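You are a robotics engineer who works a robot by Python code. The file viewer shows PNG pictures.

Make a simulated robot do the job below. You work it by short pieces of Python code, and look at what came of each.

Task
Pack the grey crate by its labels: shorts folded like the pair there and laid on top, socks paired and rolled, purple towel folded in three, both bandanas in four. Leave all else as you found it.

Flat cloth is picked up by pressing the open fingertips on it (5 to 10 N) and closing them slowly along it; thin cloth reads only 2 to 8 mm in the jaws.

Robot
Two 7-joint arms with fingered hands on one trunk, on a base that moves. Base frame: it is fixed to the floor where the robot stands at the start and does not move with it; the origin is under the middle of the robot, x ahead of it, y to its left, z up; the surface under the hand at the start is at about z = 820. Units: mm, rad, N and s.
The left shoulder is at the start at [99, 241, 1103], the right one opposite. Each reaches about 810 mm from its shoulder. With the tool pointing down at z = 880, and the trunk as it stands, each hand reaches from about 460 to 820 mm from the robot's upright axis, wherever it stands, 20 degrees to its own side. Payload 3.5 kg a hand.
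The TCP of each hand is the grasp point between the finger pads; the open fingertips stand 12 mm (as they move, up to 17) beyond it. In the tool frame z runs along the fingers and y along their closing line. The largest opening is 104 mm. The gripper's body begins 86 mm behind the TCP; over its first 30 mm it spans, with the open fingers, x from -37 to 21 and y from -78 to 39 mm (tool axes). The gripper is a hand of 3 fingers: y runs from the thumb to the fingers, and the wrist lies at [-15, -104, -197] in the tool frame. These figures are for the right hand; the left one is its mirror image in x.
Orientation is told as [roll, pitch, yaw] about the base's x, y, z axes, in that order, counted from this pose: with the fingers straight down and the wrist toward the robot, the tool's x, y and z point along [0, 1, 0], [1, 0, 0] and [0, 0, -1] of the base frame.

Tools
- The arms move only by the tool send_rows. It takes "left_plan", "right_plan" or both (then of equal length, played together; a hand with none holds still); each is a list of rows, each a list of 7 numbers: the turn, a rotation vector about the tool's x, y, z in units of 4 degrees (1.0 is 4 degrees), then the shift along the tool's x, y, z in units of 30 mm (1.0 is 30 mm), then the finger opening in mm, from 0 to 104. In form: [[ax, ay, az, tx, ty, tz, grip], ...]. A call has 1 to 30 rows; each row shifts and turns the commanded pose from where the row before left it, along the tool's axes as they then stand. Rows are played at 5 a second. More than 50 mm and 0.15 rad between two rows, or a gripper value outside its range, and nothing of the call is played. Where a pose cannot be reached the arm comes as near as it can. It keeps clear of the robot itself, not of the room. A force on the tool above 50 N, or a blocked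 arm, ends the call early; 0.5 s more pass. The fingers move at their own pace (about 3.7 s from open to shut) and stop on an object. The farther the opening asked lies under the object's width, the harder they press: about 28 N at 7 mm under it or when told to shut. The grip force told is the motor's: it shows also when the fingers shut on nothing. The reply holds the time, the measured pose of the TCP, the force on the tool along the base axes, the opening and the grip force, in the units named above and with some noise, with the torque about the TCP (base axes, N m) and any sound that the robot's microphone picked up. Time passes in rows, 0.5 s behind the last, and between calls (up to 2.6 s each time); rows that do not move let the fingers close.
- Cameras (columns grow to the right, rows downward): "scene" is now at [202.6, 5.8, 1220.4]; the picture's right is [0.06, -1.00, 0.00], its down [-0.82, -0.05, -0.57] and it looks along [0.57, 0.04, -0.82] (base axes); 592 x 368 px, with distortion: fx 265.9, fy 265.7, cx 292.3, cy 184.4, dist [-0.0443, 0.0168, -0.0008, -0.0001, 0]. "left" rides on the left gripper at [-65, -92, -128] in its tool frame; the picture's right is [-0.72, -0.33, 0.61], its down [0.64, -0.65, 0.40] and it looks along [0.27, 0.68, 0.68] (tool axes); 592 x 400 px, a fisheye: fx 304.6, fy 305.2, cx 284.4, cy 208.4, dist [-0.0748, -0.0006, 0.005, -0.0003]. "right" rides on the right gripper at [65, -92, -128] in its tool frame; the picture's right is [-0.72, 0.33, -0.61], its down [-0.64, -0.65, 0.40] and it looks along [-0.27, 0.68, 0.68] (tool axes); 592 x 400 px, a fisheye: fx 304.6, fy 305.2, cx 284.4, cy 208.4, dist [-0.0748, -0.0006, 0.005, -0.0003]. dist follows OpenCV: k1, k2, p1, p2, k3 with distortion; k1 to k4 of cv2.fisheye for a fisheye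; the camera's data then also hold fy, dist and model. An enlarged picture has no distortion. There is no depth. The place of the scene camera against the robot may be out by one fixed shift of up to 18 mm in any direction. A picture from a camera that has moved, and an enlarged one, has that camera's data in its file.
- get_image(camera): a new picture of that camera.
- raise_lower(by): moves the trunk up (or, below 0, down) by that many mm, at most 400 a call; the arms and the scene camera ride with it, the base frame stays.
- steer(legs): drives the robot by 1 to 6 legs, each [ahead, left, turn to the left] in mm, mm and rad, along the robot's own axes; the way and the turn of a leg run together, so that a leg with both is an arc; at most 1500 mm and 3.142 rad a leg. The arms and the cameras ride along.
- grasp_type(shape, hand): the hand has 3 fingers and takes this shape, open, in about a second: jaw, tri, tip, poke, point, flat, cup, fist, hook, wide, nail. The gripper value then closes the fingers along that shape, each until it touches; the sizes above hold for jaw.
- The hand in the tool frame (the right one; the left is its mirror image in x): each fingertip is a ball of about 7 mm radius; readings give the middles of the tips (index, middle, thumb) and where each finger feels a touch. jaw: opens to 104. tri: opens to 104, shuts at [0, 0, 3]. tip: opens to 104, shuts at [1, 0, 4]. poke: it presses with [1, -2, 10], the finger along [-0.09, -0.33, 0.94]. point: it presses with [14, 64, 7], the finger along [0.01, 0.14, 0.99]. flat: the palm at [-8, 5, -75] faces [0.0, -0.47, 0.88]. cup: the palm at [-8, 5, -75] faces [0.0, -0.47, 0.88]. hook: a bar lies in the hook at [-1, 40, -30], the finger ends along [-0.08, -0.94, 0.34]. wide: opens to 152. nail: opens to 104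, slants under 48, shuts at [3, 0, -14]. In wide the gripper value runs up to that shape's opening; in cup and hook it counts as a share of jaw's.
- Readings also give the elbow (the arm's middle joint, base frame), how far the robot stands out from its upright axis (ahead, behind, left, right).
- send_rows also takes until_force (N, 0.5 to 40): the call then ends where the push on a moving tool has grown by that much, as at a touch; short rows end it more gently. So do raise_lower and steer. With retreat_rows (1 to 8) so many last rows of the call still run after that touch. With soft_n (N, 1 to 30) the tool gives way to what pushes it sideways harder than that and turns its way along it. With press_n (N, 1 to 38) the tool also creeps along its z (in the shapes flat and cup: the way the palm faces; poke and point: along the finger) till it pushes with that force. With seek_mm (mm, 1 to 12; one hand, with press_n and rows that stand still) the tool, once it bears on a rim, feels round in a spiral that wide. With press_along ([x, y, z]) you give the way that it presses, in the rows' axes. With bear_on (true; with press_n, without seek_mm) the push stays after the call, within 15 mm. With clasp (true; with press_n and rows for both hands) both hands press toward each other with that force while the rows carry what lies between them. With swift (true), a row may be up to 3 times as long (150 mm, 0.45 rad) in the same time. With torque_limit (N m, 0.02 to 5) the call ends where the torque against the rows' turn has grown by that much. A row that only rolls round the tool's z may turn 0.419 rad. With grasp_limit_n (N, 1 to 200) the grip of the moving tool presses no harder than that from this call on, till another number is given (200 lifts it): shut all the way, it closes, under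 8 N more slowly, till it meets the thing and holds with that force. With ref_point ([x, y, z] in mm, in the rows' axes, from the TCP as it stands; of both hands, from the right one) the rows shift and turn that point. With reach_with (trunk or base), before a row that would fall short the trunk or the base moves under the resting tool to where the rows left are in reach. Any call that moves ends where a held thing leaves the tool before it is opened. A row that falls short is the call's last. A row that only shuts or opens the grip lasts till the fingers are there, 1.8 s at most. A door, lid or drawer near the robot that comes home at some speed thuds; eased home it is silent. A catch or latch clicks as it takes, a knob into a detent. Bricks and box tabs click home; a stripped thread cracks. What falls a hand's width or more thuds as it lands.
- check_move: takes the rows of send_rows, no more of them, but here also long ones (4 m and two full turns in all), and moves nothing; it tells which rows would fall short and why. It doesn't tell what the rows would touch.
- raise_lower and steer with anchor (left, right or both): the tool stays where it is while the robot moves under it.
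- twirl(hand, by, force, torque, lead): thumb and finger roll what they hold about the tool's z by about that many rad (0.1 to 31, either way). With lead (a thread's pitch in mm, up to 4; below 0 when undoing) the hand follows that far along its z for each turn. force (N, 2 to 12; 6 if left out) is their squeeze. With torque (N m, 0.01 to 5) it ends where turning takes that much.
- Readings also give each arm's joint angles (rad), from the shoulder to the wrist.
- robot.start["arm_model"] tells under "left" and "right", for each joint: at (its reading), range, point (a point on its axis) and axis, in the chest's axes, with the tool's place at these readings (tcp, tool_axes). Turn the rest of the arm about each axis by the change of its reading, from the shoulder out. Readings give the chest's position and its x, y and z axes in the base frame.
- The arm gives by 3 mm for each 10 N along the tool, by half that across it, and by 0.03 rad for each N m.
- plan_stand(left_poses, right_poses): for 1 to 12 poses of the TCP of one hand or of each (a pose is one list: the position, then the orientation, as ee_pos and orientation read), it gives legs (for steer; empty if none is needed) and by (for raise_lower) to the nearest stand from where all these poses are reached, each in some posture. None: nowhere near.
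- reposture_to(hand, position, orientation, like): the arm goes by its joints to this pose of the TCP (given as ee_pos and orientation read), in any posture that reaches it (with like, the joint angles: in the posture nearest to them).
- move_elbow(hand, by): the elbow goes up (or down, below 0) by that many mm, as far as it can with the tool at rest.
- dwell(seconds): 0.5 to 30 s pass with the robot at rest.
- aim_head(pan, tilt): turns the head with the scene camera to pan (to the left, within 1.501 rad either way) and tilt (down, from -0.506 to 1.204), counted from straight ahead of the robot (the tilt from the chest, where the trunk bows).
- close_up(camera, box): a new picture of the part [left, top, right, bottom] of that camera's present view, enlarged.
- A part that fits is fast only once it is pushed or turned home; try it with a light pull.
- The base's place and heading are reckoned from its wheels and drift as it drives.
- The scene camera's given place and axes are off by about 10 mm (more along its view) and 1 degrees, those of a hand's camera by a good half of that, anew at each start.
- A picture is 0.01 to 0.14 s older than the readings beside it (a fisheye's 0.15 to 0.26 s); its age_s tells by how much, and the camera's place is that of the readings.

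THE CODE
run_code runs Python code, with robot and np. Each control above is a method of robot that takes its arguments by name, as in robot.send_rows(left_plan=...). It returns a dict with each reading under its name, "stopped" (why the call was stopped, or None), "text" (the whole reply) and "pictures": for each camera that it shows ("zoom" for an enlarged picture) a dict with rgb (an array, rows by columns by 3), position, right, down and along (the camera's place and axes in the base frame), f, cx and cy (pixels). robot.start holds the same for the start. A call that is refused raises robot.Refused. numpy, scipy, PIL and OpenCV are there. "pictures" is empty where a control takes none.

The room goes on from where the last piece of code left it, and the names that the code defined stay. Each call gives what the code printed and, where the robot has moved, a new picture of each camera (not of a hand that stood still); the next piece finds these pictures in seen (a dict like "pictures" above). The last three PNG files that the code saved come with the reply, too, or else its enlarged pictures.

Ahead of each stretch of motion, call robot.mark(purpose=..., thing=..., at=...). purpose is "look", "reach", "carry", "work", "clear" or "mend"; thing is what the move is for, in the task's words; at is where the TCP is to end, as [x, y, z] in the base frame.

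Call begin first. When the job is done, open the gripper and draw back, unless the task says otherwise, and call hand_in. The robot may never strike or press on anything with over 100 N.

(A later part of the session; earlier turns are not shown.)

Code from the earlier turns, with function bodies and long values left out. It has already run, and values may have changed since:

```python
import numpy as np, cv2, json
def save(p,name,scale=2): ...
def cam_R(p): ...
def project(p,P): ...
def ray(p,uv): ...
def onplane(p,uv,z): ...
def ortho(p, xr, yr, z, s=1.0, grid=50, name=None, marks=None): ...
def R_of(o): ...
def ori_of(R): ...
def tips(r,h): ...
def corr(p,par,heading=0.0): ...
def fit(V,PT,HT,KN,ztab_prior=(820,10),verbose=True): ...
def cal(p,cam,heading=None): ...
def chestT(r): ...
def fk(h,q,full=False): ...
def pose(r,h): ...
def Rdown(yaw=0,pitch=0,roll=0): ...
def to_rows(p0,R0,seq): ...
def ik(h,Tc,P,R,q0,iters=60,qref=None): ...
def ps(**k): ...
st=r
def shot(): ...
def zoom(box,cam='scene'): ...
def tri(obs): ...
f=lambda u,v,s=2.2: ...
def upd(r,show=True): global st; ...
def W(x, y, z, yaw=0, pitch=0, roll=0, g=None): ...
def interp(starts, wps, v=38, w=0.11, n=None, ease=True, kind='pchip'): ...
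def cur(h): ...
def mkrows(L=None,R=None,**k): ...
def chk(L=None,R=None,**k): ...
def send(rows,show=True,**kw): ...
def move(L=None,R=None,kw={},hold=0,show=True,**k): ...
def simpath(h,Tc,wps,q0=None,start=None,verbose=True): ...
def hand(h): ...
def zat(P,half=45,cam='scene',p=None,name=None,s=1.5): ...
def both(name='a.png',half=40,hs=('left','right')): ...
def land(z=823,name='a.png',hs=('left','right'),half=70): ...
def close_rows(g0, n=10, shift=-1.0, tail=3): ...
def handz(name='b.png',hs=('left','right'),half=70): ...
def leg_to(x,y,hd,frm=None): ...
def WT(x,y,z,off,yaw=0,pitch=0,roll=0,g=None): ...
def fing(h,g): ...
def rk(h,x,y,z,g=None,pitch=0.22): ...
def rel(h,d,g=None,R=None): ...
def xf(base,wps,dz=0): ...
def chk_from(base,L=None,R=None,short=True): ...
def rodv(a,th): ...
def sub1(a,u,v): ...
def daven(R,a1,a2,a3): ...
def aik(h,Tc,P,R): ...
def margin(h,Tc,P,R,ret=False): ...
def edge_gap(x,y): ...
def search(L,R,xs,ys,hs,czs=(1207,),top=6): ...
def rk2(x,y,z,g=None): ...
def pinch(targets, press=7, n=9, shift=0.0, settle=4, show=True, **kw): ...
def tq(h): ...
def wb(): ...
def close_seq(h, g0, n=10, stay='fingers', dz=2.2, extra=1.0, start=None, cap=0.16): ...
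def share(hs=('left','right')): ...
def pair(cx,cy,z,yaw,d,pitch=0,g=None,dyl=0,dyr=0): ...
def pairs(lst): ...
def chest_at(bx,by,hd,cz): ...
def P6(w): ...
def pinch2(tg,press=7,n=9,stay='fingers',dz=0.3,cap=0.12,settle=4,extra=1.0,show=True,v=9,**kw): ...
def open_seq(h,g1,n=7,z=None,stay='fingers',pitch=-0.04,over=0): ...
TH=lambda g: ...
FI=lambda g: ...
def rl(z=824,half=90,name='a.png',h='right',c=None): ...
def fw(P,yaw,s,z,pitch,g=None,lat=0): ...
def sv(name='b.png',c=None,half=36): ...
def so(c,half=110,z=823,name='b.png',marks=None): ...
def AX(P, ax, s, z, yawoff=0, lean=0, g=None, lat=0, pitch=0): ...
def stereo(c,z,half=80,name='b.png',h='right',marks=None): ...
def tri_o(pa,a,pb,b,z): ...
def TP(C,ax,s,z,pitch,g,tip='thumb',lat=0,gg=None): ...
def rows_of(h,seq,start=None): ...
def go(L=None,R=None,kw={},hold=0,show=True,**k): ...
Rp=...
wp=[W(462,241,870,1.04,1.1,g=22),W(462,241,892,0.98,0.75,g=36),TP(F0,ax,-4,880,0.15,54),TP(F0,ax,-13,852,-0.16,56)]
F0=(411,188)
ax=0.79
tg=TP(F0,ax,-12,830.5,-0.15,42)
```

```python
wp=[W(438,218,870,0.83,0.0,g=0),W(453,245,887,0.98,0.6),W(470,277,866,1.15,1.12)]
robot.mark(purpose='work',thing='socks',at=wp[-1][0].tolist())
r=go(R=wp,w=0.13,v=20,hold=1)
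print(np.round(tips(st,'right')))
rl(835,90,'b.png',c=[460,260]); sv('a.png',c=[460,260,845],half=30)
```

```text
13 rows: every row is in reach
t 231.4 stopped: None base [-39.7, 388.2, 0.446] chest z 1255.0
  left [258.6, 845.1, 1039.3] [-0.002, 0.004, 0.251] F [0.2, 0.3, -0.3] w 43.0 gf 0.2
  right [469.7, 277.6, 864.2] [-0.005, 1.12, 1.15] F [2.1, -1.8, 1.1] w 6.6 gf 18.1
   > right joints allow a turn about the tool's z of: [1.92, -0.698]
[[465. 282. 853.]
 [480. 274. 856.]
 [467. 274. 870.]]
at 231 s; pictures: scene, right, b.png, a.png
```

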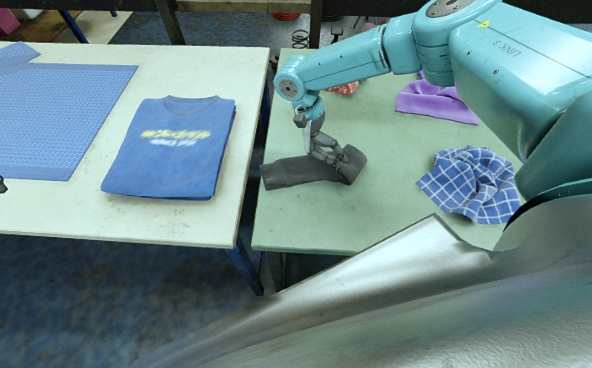

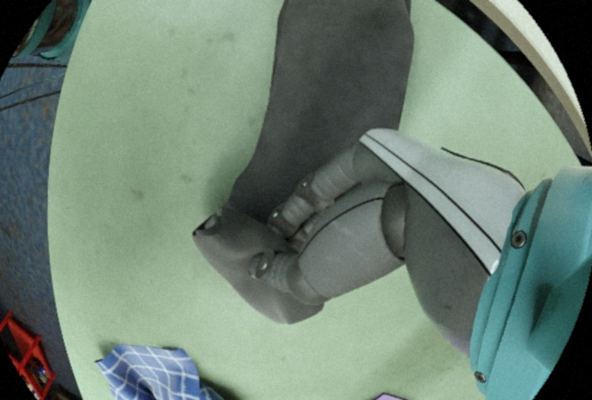

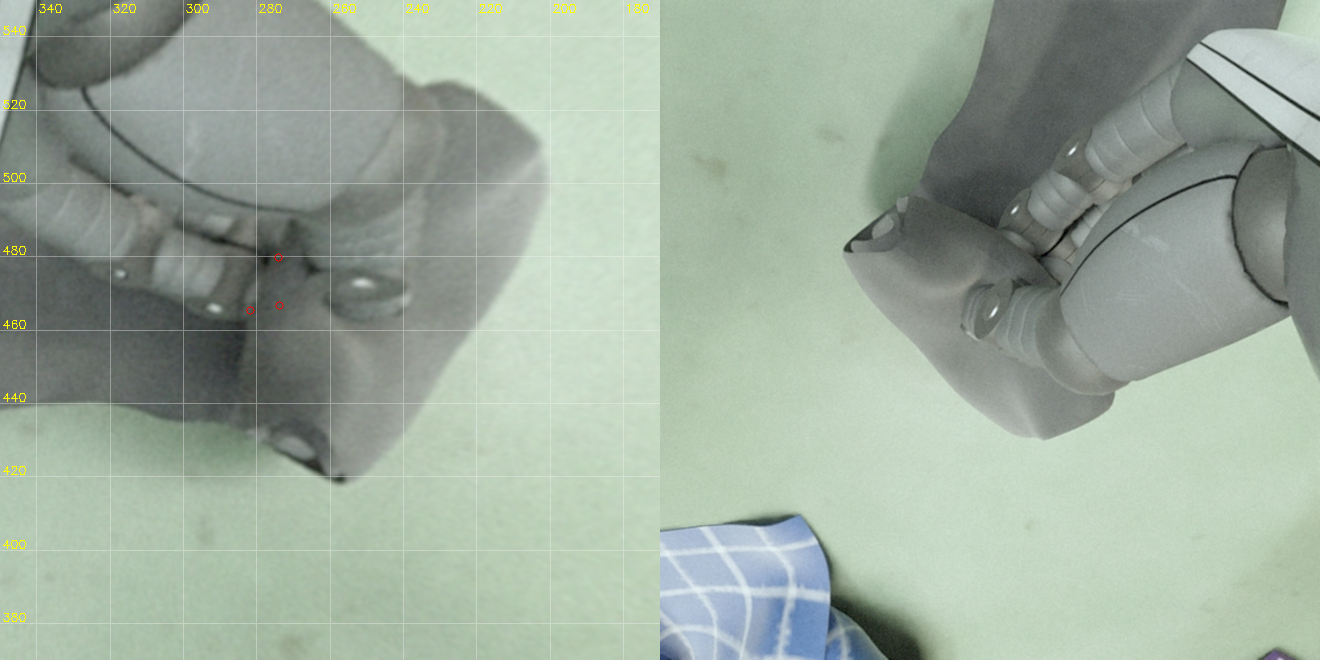

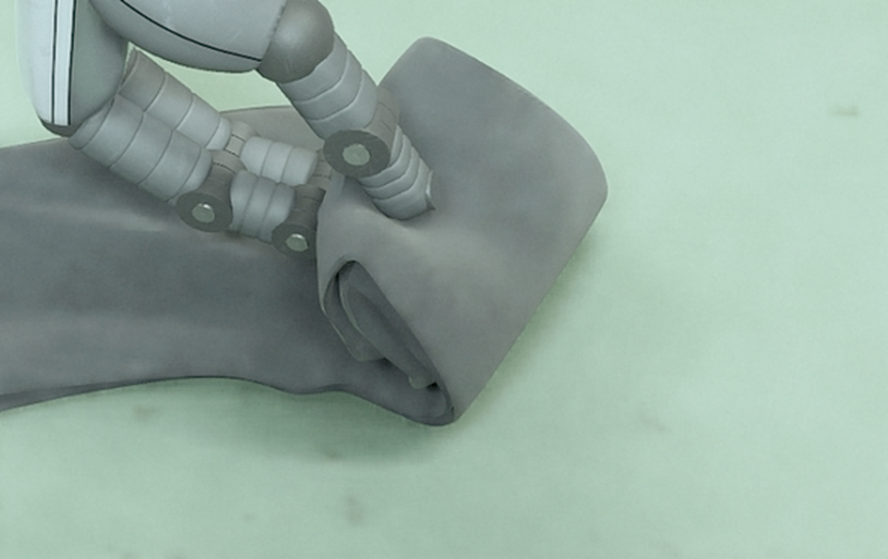

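```python
def thumb_at(T,yaw,pitch,g,gg=None):
    return WT(T[0],T[1],T[2],[0,-(max(g,6)/2+8),2.5],yaw=yaw,pitch=pitch,g=g if gg is None else gg)
yaw=1.28; u=np.array([np.cos(yaw),np.sin(yaw),0])
seq=[W(471,283,861,1.2,1.08,g=0),W(473,289,856,1.26,1.0,g=0)]
T0_=seq[-1][0]+seq[-1][1]@np.array([0,-11,2.5]); print(T0_)
for a in np.linspace(0,1,10)[1:]:
    g=np.interp(a,[0,0.2,0.5,1],[6,9,22,44]); pit=np.interp(a,[0,0.3,0.6,1],[1.0,0.68,0.32,-0.08]); z=np.interp(a,[0,0.3,0.6,1],[T0_[2],856,849,846])
    T=T0_+u*4*min(1,2*a); T[2]=z
    seq.append(thumb_at(T,yaw,pit,g)); print(np.round(seq[-1][0]+seq[-1][1]@np.array([0,g/2+7,4])))
robot.mark(purpose='work',thing='socks',at=seq[-1][0].tolist())
r=send({'right_plan':rows_of('right',seq)+[[0,0,0,0,0,0,44]]})
print(np.round(tips(st,'right')))
zz,hp=stereo([470,270],835,80,'b.png',marks=tips(st,'right')); sv('a.png',c=[460,270,840],half=30)
```

```text
[470.539 281.339 863.905]
[475. 295. 843.]
[476. 299. 840.]
[478. 306. 836.]
[480. 313. 835.]
[482. 320. 834.]
[484. 326. 836.]
[486. 332. 839.]
[487. 337. 844.]
[489. 342. 849.]
t 234.3 stopped: None base [-39.7, 388.2, 0.446] chest z 1256.1
  left [258.6, 845.1, 1039.3] [-0.002, 0.004, 0.253] F [0.3, -0.4, -0.6] w 43.0 gf 0.1
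  right [480.8, 313.3, 850.9] [-0.002, -0.082, 1.274] F [-0.4, 0.1, 0.9] w 47.2 gf 0.1
   > right joints allow a turn about the tool's z of: [0.0, 0.0]
[[484. 344. 849.]
 [500. 338. 850.]
 [471. 281. 845.]]
at 234 s; pictures: scene, right, b.png, a.png
```

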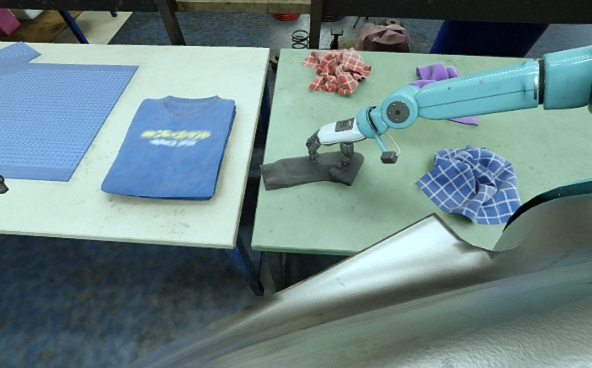

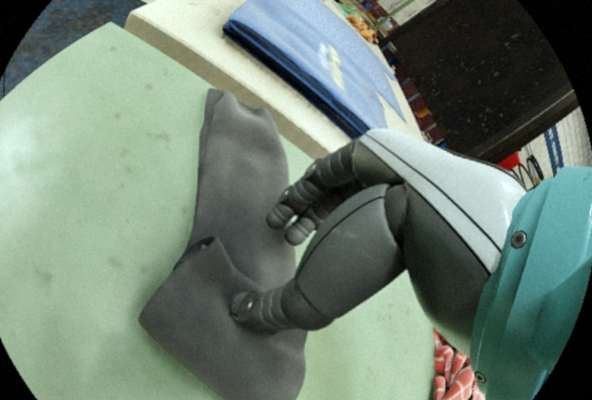

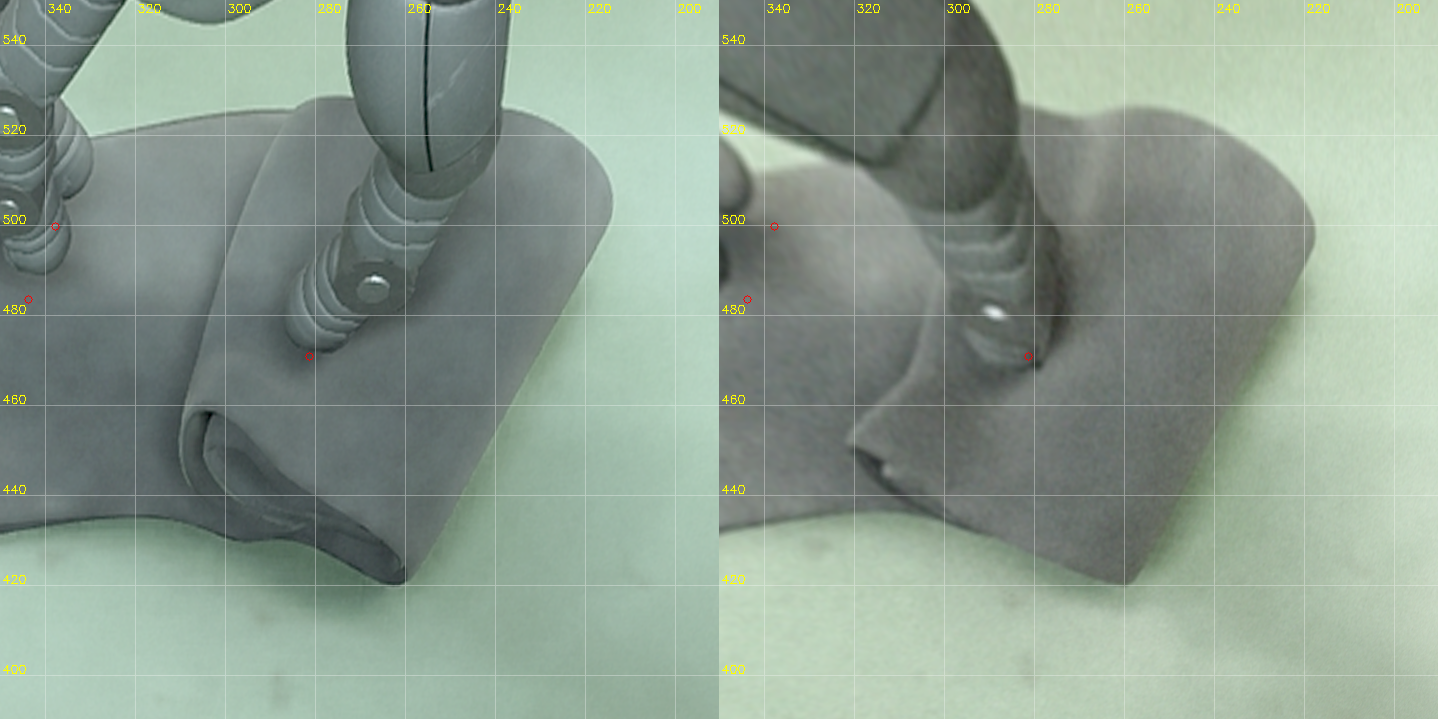

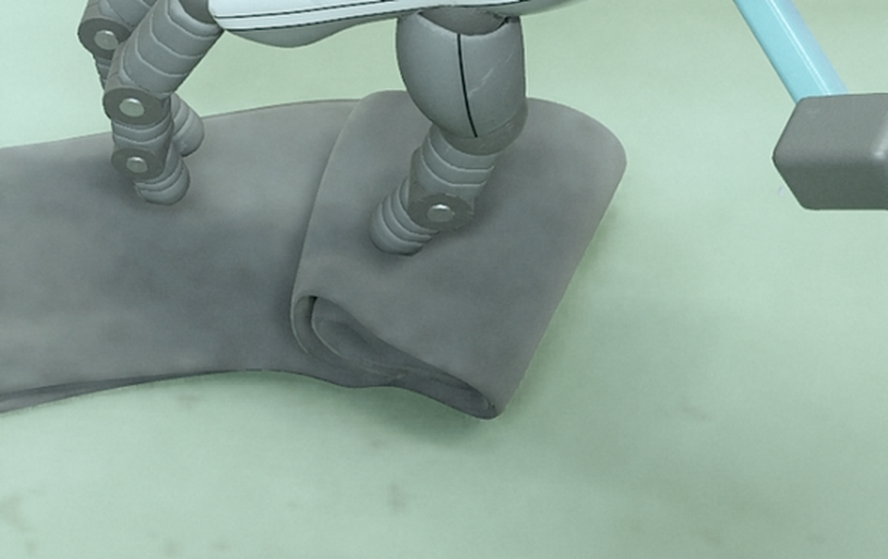

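```python
F0=(462,238); ax=1.1
wp=[TP(F0,1.2,38,864,-0.1,46),TP(F0,1.14,8,868,-0.16,46),TP(F0,ax,-14,856,-0.2,46),TP(F0,ax,-14,840,-0.2,46)]
tg=TP(F0,ax,-13,831,-0.2,46)
robot.mark(purpose='reach',thing='socks',at=tg[0].tolist())
r=go(R=wp,v=18)
print(np.round(tips(st,'right')))
zz,hp=stereo([470,270],835,80,'b.png',marks=tips(st,'right')); sv('a.png',c=[460,270,840],half=30)
```

```text
7 rows: every row is in reach
t 236.4 stopped: None base [-39.7, 388.2, 0.446] chest z 1256.2
  left [258.5, 845.1, 1039.4] [-0.002, 0.004, 0.253] F [0.1, -0.4, -0.6] w 43.0 gf 0.0
  right [468.3, 251.6, 848.1] [0.005, -0.197, 1.1] F [-0.8, -0.9, 0.9] w 45.5 gf 0.1
   > right joints allow a turn about the tool's z of: [0.0, -3.142]
[[477. 281. 850.]
 [492. 273. 849.]
 [456. 225. 839.]]
at 236 s; pictures: scene, right, b.png, a.png
```

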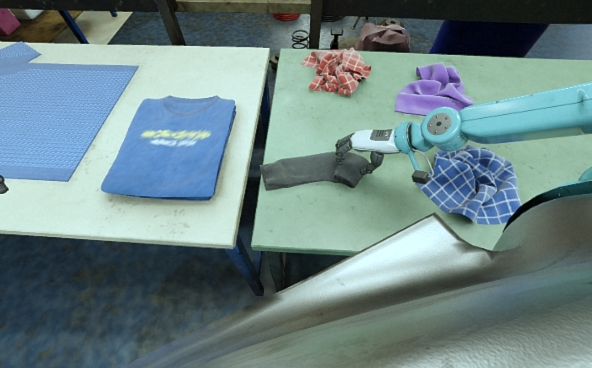

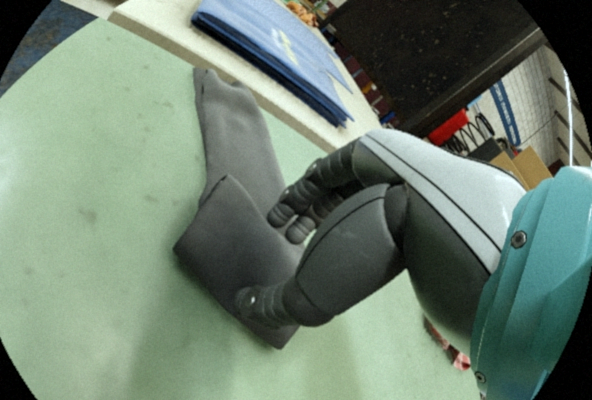

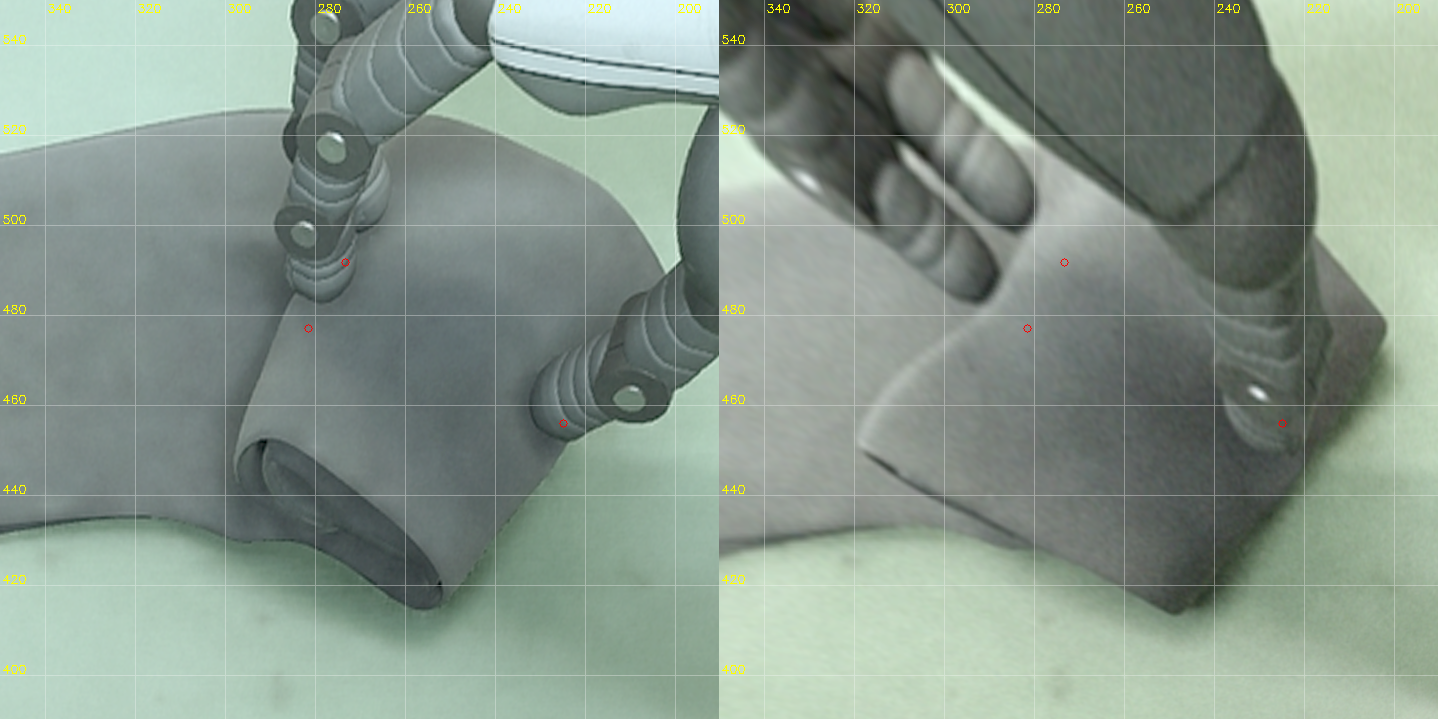

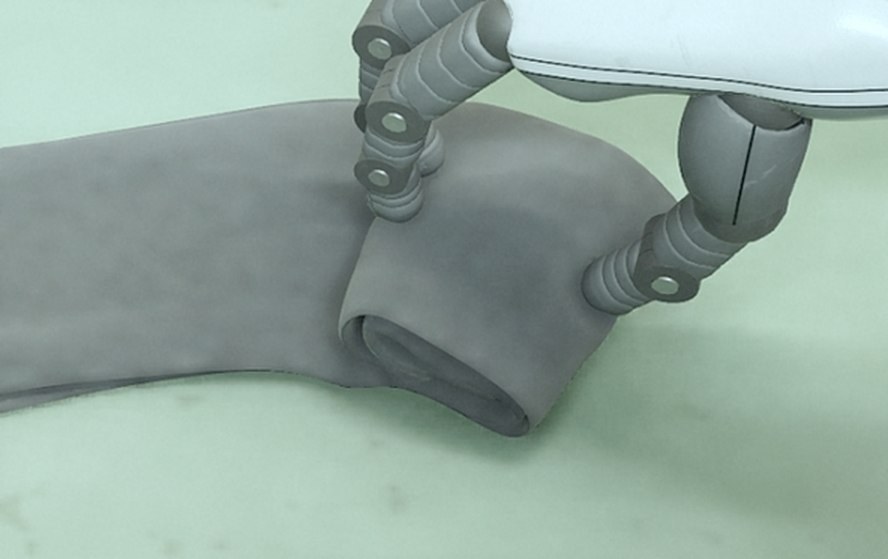

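```python
F0=(450,225); ax=0.99
wp=[TP(F0,1.05,-3,847,-0.24,46),TP(F0,ax,-15,846,-0.27,46),TP(F0,ax,-15,837,-0.24,46)]
tg=TP(F0,ax,-14,831,-0.2,46)
robot.mark(purpose='reach',thing='socks',at=tg[0].tolist())
r=go(R=wp,v=10,ease=False,show=False)
rl(835,80,'c.png',c=[460,240])
r=pinch2({'right':tg},press=6,n=10,stay='fingers',dz=8.0,cap=0.3,settle=2,grasp_limit_n=18)
print(np.round(tips(st,'right')))
rl(835,80,'b.png',c=[460,250]); sv('a.png',c=[460,250,835],half=30)
```

```text
4 rows: every row is in reach
t 242.8 stopped: None base [-39.7, 388.2, 0.446] chest z 1256.1
  left [258.2, 845.1, 1039.4] [-0.002, 0.004, 0.253] F [-0.2, -0.2, -0.2] w 43.0 gf 0.1
  right [469.7, 254.9, 838.6] [-0.002, -0.302, 0.993] F [-2.5, -1.7, 5.3] w 16.8 gf 18.4
   > right joints allow a turn about the tool's z of: [0.0, 0.0]
[[473. 271. 840.]
 [487. 261. 840.]
 [464. 250. 835.]]
at 243 s; pictures: scene, right, c.png, b.png, a.png
```

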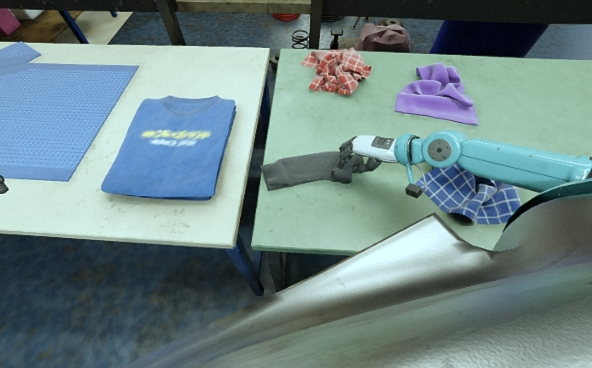

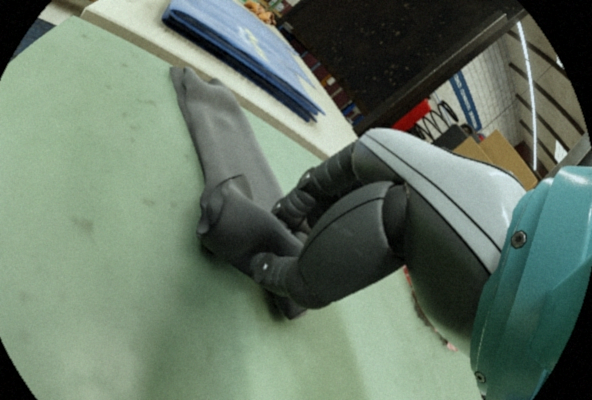

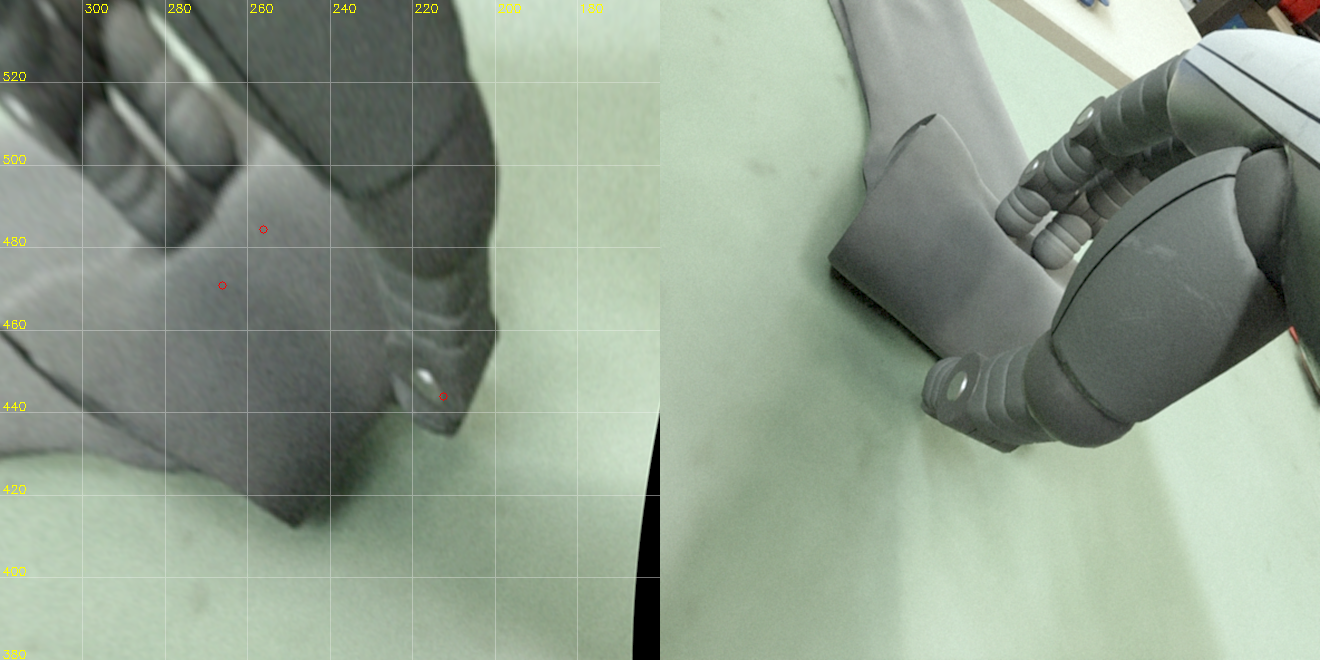

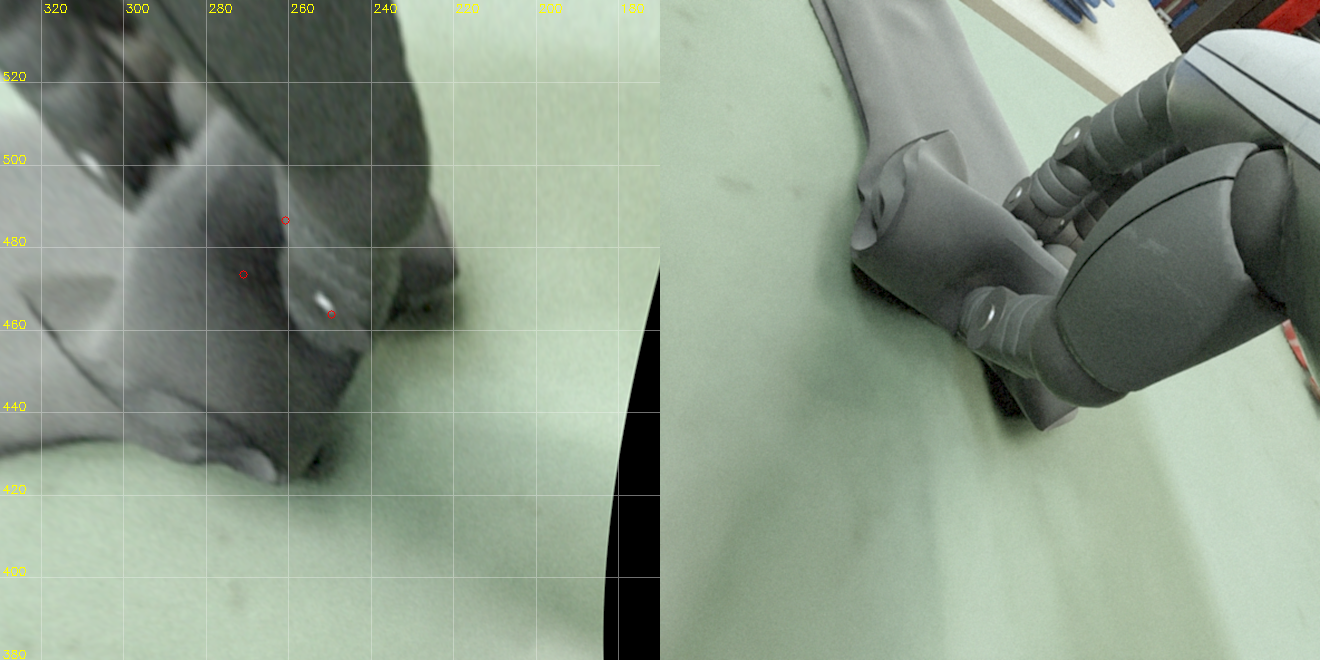

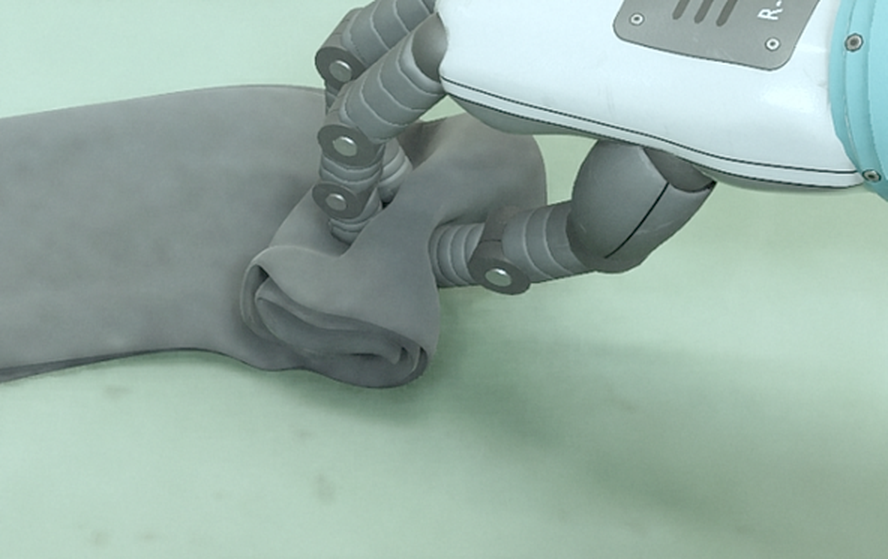

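```python
wp=[W(471,262,870,1.08,0.0,g=0),W(473,294,884,1.32,0.6),W(474,328,867,1.56,1.14)]
robot.mark(purpose='work',thing='socks',at=wp[-1][0].tolist())
r=go(R=wp,w=0.13,v=20,hold=1)
print(np.round(tips(st,'right')))
rl(835,90,'b.png',c=[470,330]); sv('a.png',c=[470,320,845],half=30)
```

```text
13 rows: every row is in reach
t 245.8 stopped: None base [-39.7, 388.1, 0.446] chest z 1255.8
  left [258.7, 844.9, 1039.4] [-0.002, 0.004, 0.251] F [0.0, -0.2, 0.2] w 43.0 gf 0.1
  right [474.0, 327.9, 864.5] [0.0, 1.143, 1.562] F [0.6, -2.9, 0.4] w 10.1 gf 18.3
   > right joints allow a turn about the tool's z of: [2.094, -0.698]
[[468. 330. 853.]
 [485. 330. 855.]
 [471. 322. 873.]]
at 246 s; pictures: scene, right, b.png, a.png
```

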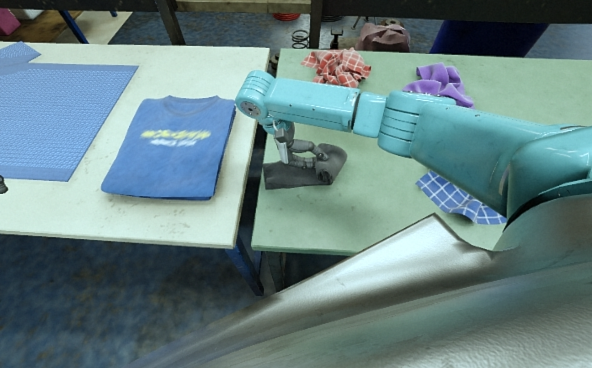

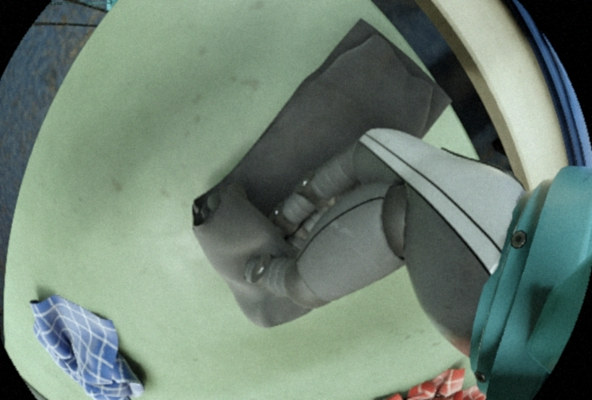

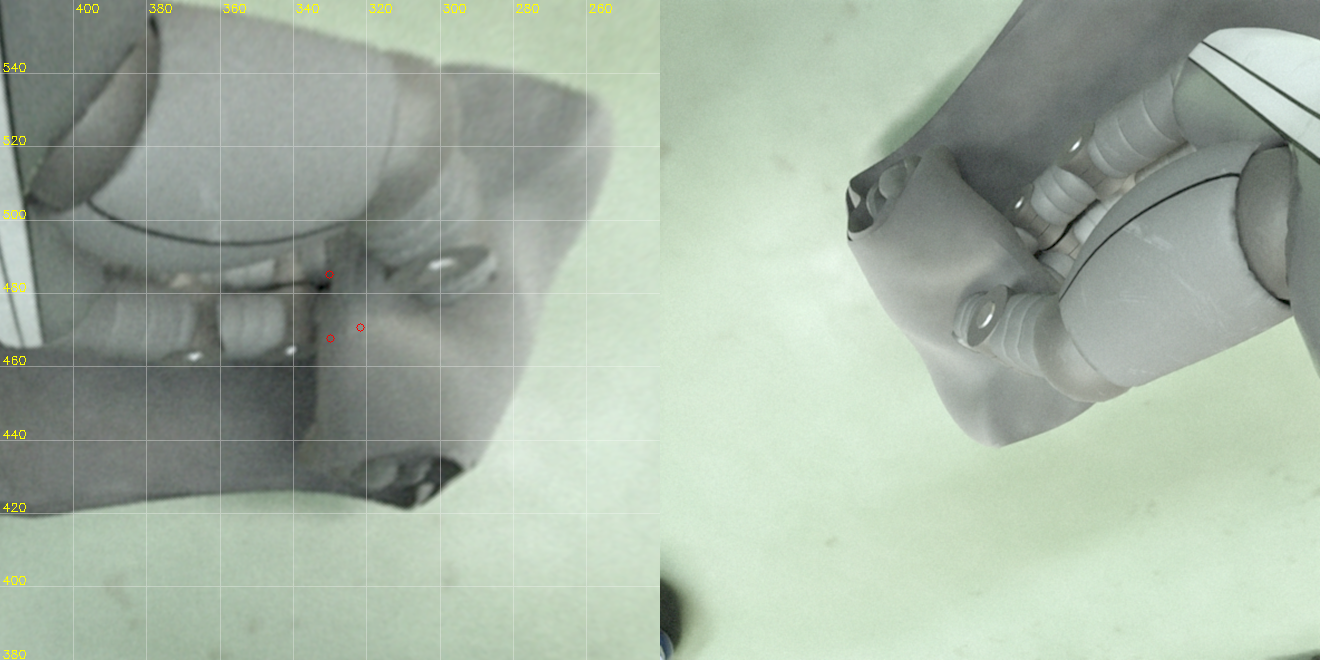

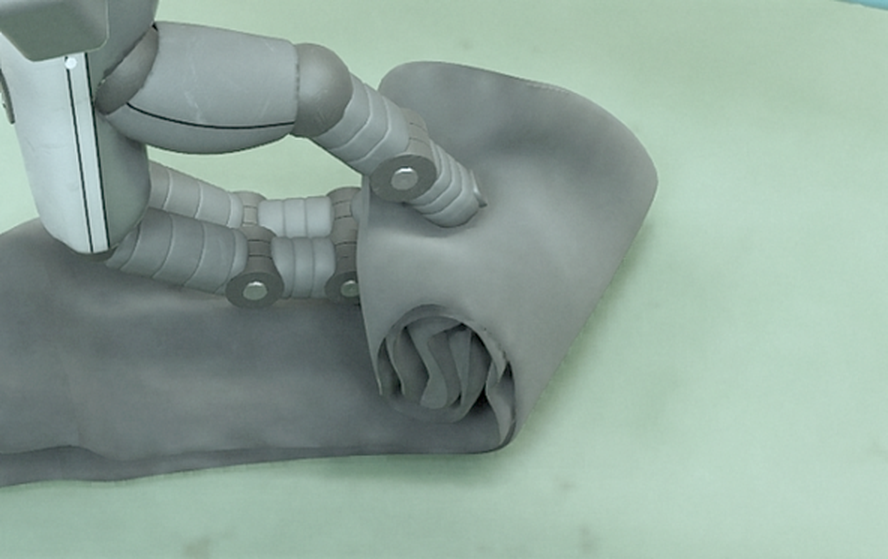

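```python
def gait(P,yaw,zend,g1=46,w0=10,pre=None,push=5):
    u=np.array([np.cos(yaw),np.sin(yaw),0]); seq=list(pre or [])+[W(*P,yaw,1.0,g=0)]
    T0_=seq[-1][0]+seq[-1][1]@np.array([0,-(w0/2+8),2.5])
    for a in np.linspace(0,1,10)[1:]:
        g=np.interp(a,[0,0.2,0.5,1],[w0,w0+4,w0+15,g1]); pit=np.interp(a,[0,0.3,0.6,1],[1.0,0.68,0.34,-0.1]); z=np.interp(a,[0,0.3,0.6,1],[T0_[2],max(858,zend+7),zend+2,zend])
        T=T0_+u*push*min(1,2*a); T[2]=z
        seq.append(thumb_at(T,yaw,pit,g))
    return seq
seq=gait((467,343,857),1.68,851,pre=[W(471,335,863,1.62,1.1,g=0)])
for P,R,g in seq: print(np.round(P+R@np.array([0,max(g,10)/2+7,4])),end=' ')
rows={'right_plan':rows_of('right',seq)+[[0,0,0,0,0,0,46]]}
t=robot.check_move(**rows)['text']; print(t.split('\n')[0]); assert 'every' in t
robot.mark(purpose='work',thing='socks',at=seq[-1][0].tolist())
r=send(rows)
print(np.round(tips(st,'right')))
zz,hp=stereo([470,340],835,90,'b.png',marks=tips(st,'right')); sv('a.png',c=[470,350,840],half=36)
```

```text
[471. 337. 850.] [467. 346. 845.] [466. 351. 841.] [466. 357. 839.] [465. 363. 836.] [464. 370. 836.] [463. 377. 836.] [463. 384. 839.] [462. 390. 843.] [461. 395. 849.] [461. 399. 856.] every row is in reach
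t 248.7 stopped: None base [-39.7, 388.2, 0.446] chest z 1255.8
  left [258.5, 845.0, 1039.4] [-0.002, 0.004, 0.253] F [0.0, -0.3, 0.1] w 43.0 gf 0.0
  right [463.6, 369.6, 856.1] [-0.002, -0.101, 1.679] F [-0.5, -0.4, 0.5] w 47.9 gf 0.0
   > right joints allow a turn about the tool's z of: [2.793, -2.618]
[[455. 399. 855.]
 [471. 402. 855.]
 [466. 337. 850.]]
at 249 s; pictures: scene, right, b.png, a.png
```

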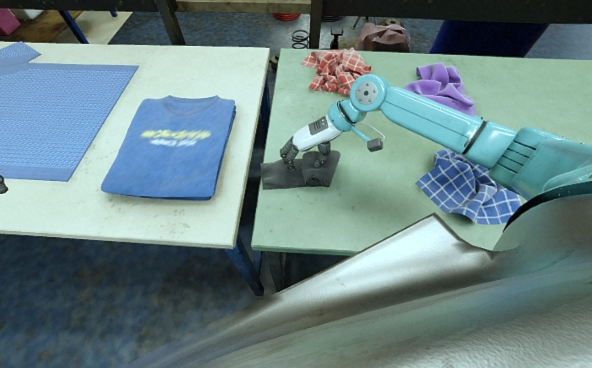

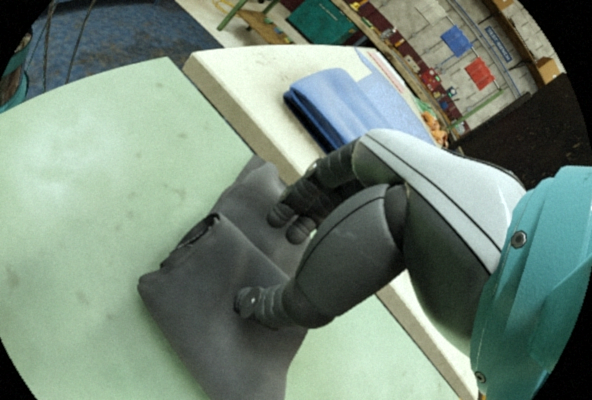

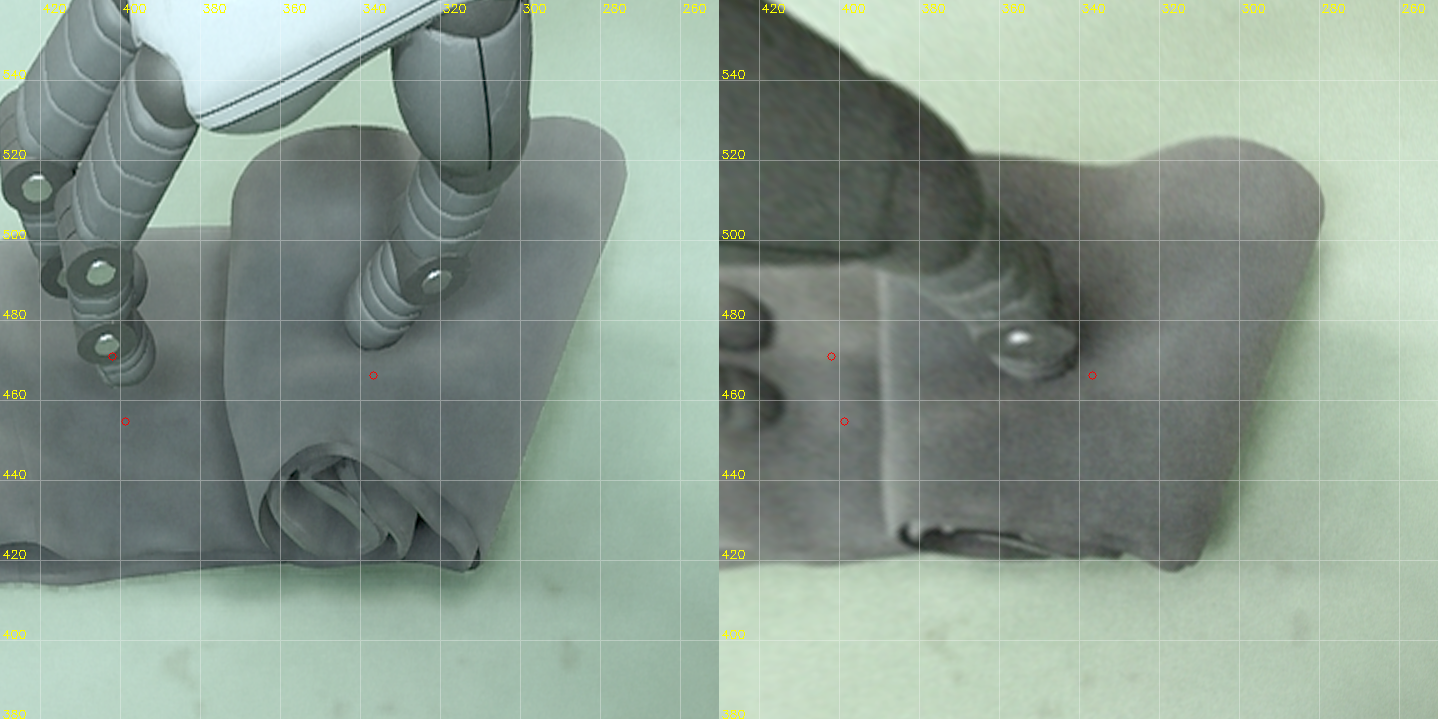

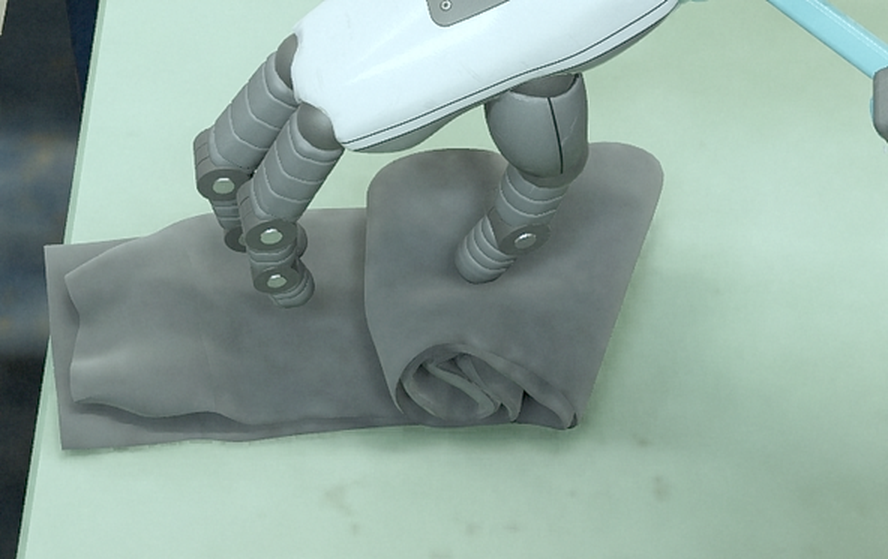

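```python
F0=(472,288); ax=1.4
wp=[TP(F0,1.6,44,872,-0.12,50,lat=-3),TP(F0,1.48,6,876,-0.2,52),TP(F0,ax,-20,862,-0.27,54),TP(F0,ax,-22,848,-0.29,54)]
robot.mark(purpose='reach',thing='socks',at=wp[-1][0].tolist())
r=go(R=wp,v=20)
print(np.round(tips(st,'right')))
zz,hp=stereo([470,320],835,90,'b.png',marks=tips(st,'right')); sv('a.png',c=[470,340,840],half=36)
```

```text
7 rows: every row is in reach
t 251.0 stopped: None base [-39.7, 388.2, 0.446] chest z 1256.2
  left [258.6, 845.1, 1039.3] [-0.002, 0.004, 0.253] F [0.1, -0.3, 0.2] w 43.0 gf 0.1
  right [473.6, 298.1, 860.7] [0.004, -0.288, 1.4] F [-1.0, -0.6, 0.0] w 53.2 gf 0.1
   > right joints allow a turn about the tool's z of: [0.349, -2.618]
[[474. 332. 867.]
 [490. 329. 866.]
 [468. 267. 848.]]
at 251 s; pictures: scene, right, b.png, a.png
```

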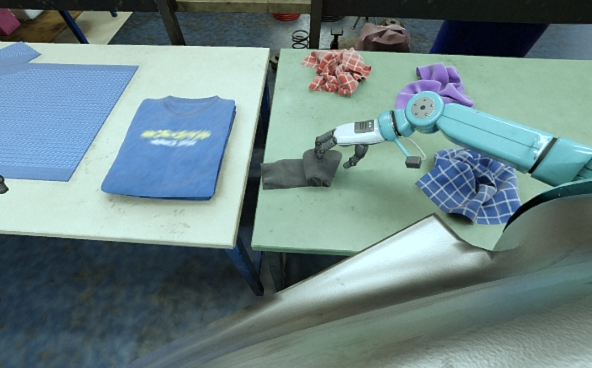

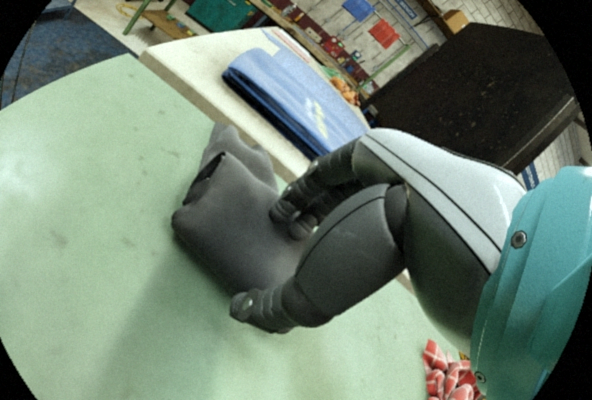

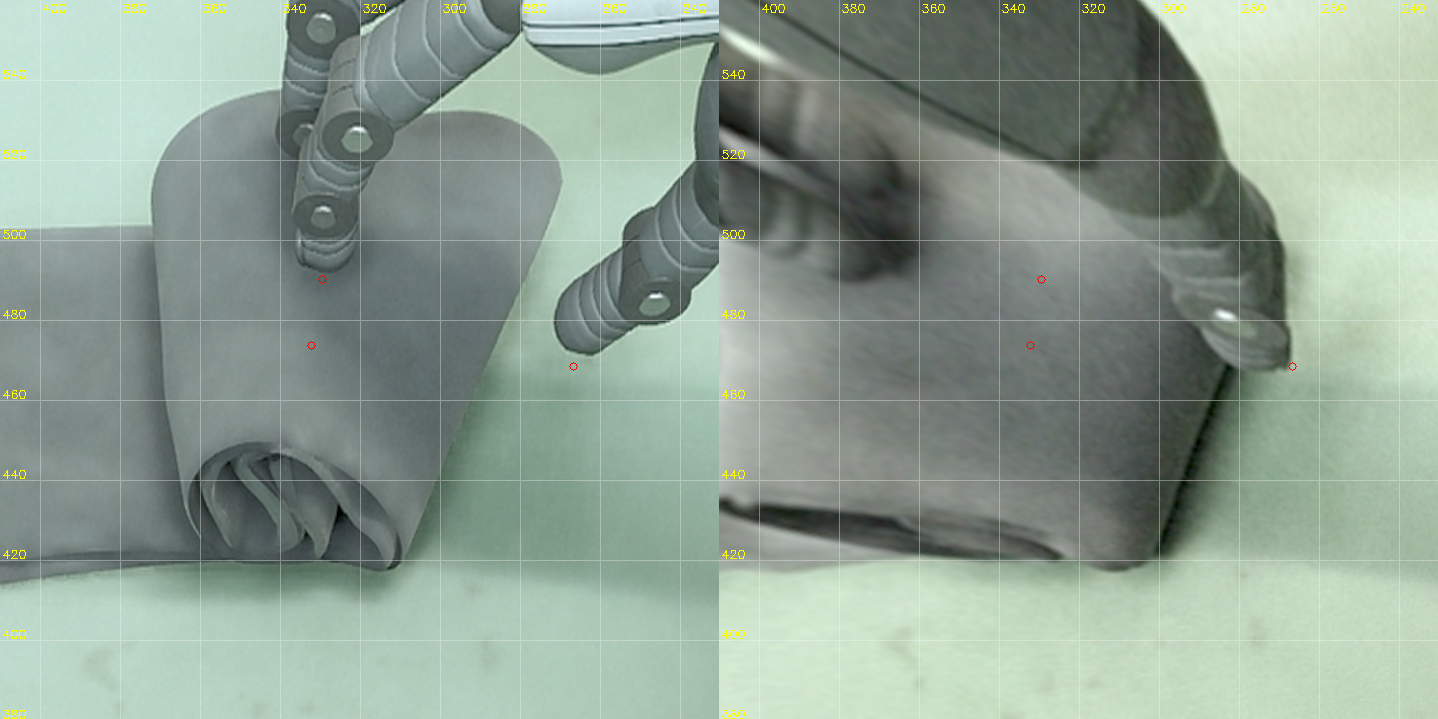

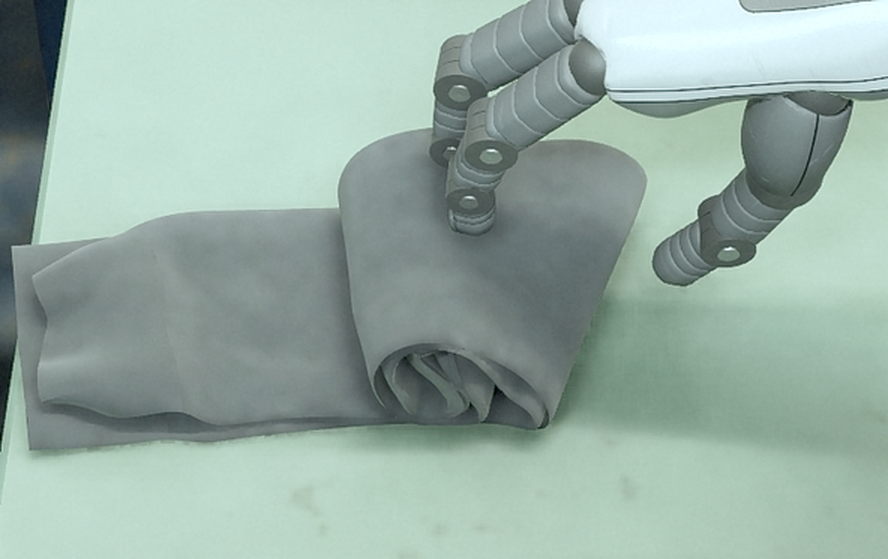

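```python
F0=(476,286); ax=1.42
tg=TP(F0,ax,-14,831,-0.23,58)
robot.mark(purpose='reach',thing='socks',at=tg[0].tolist())
r=go(R=[TP(F0,ax,-15,837,-0.25,58)],v=9,ease=False,show=False)
r=pinch2({'right':tg},press=6,n=11,stay='fingers',dz=10.0,cap=0.3,settle=2,grasp_limit_n=18)
print(np.round(tips(st,'right')))
rl(835,80,'b.png',c=[470,330]); sv('a.png',c=[470,340,840],half=32)
```

```text
2 rows: every row is in reach
t 255.8 stopped: None base [-39.7, 388.2, 0.446] chest z 1256.2
  left [258.2, 845.0, 1039.5] [-0.002, 0.004, 0.253] F [0.3, -0.1, -0.6] w 43.0 gf 0.0
  right [483.8, 331.2, 839.6] [0.0, -0.305, 1.419] F [-1.7, -1.3, 6.0] w 14.3 gf 17.6
   > right joints allow a turn about the tool's z of: [0.349, -2.618]
[[480. 345. 841.]
 [497. 344. 841.]
 [481. 327. 837.]]
at 256 s; pictures: scene, right, b.png, a.png
```

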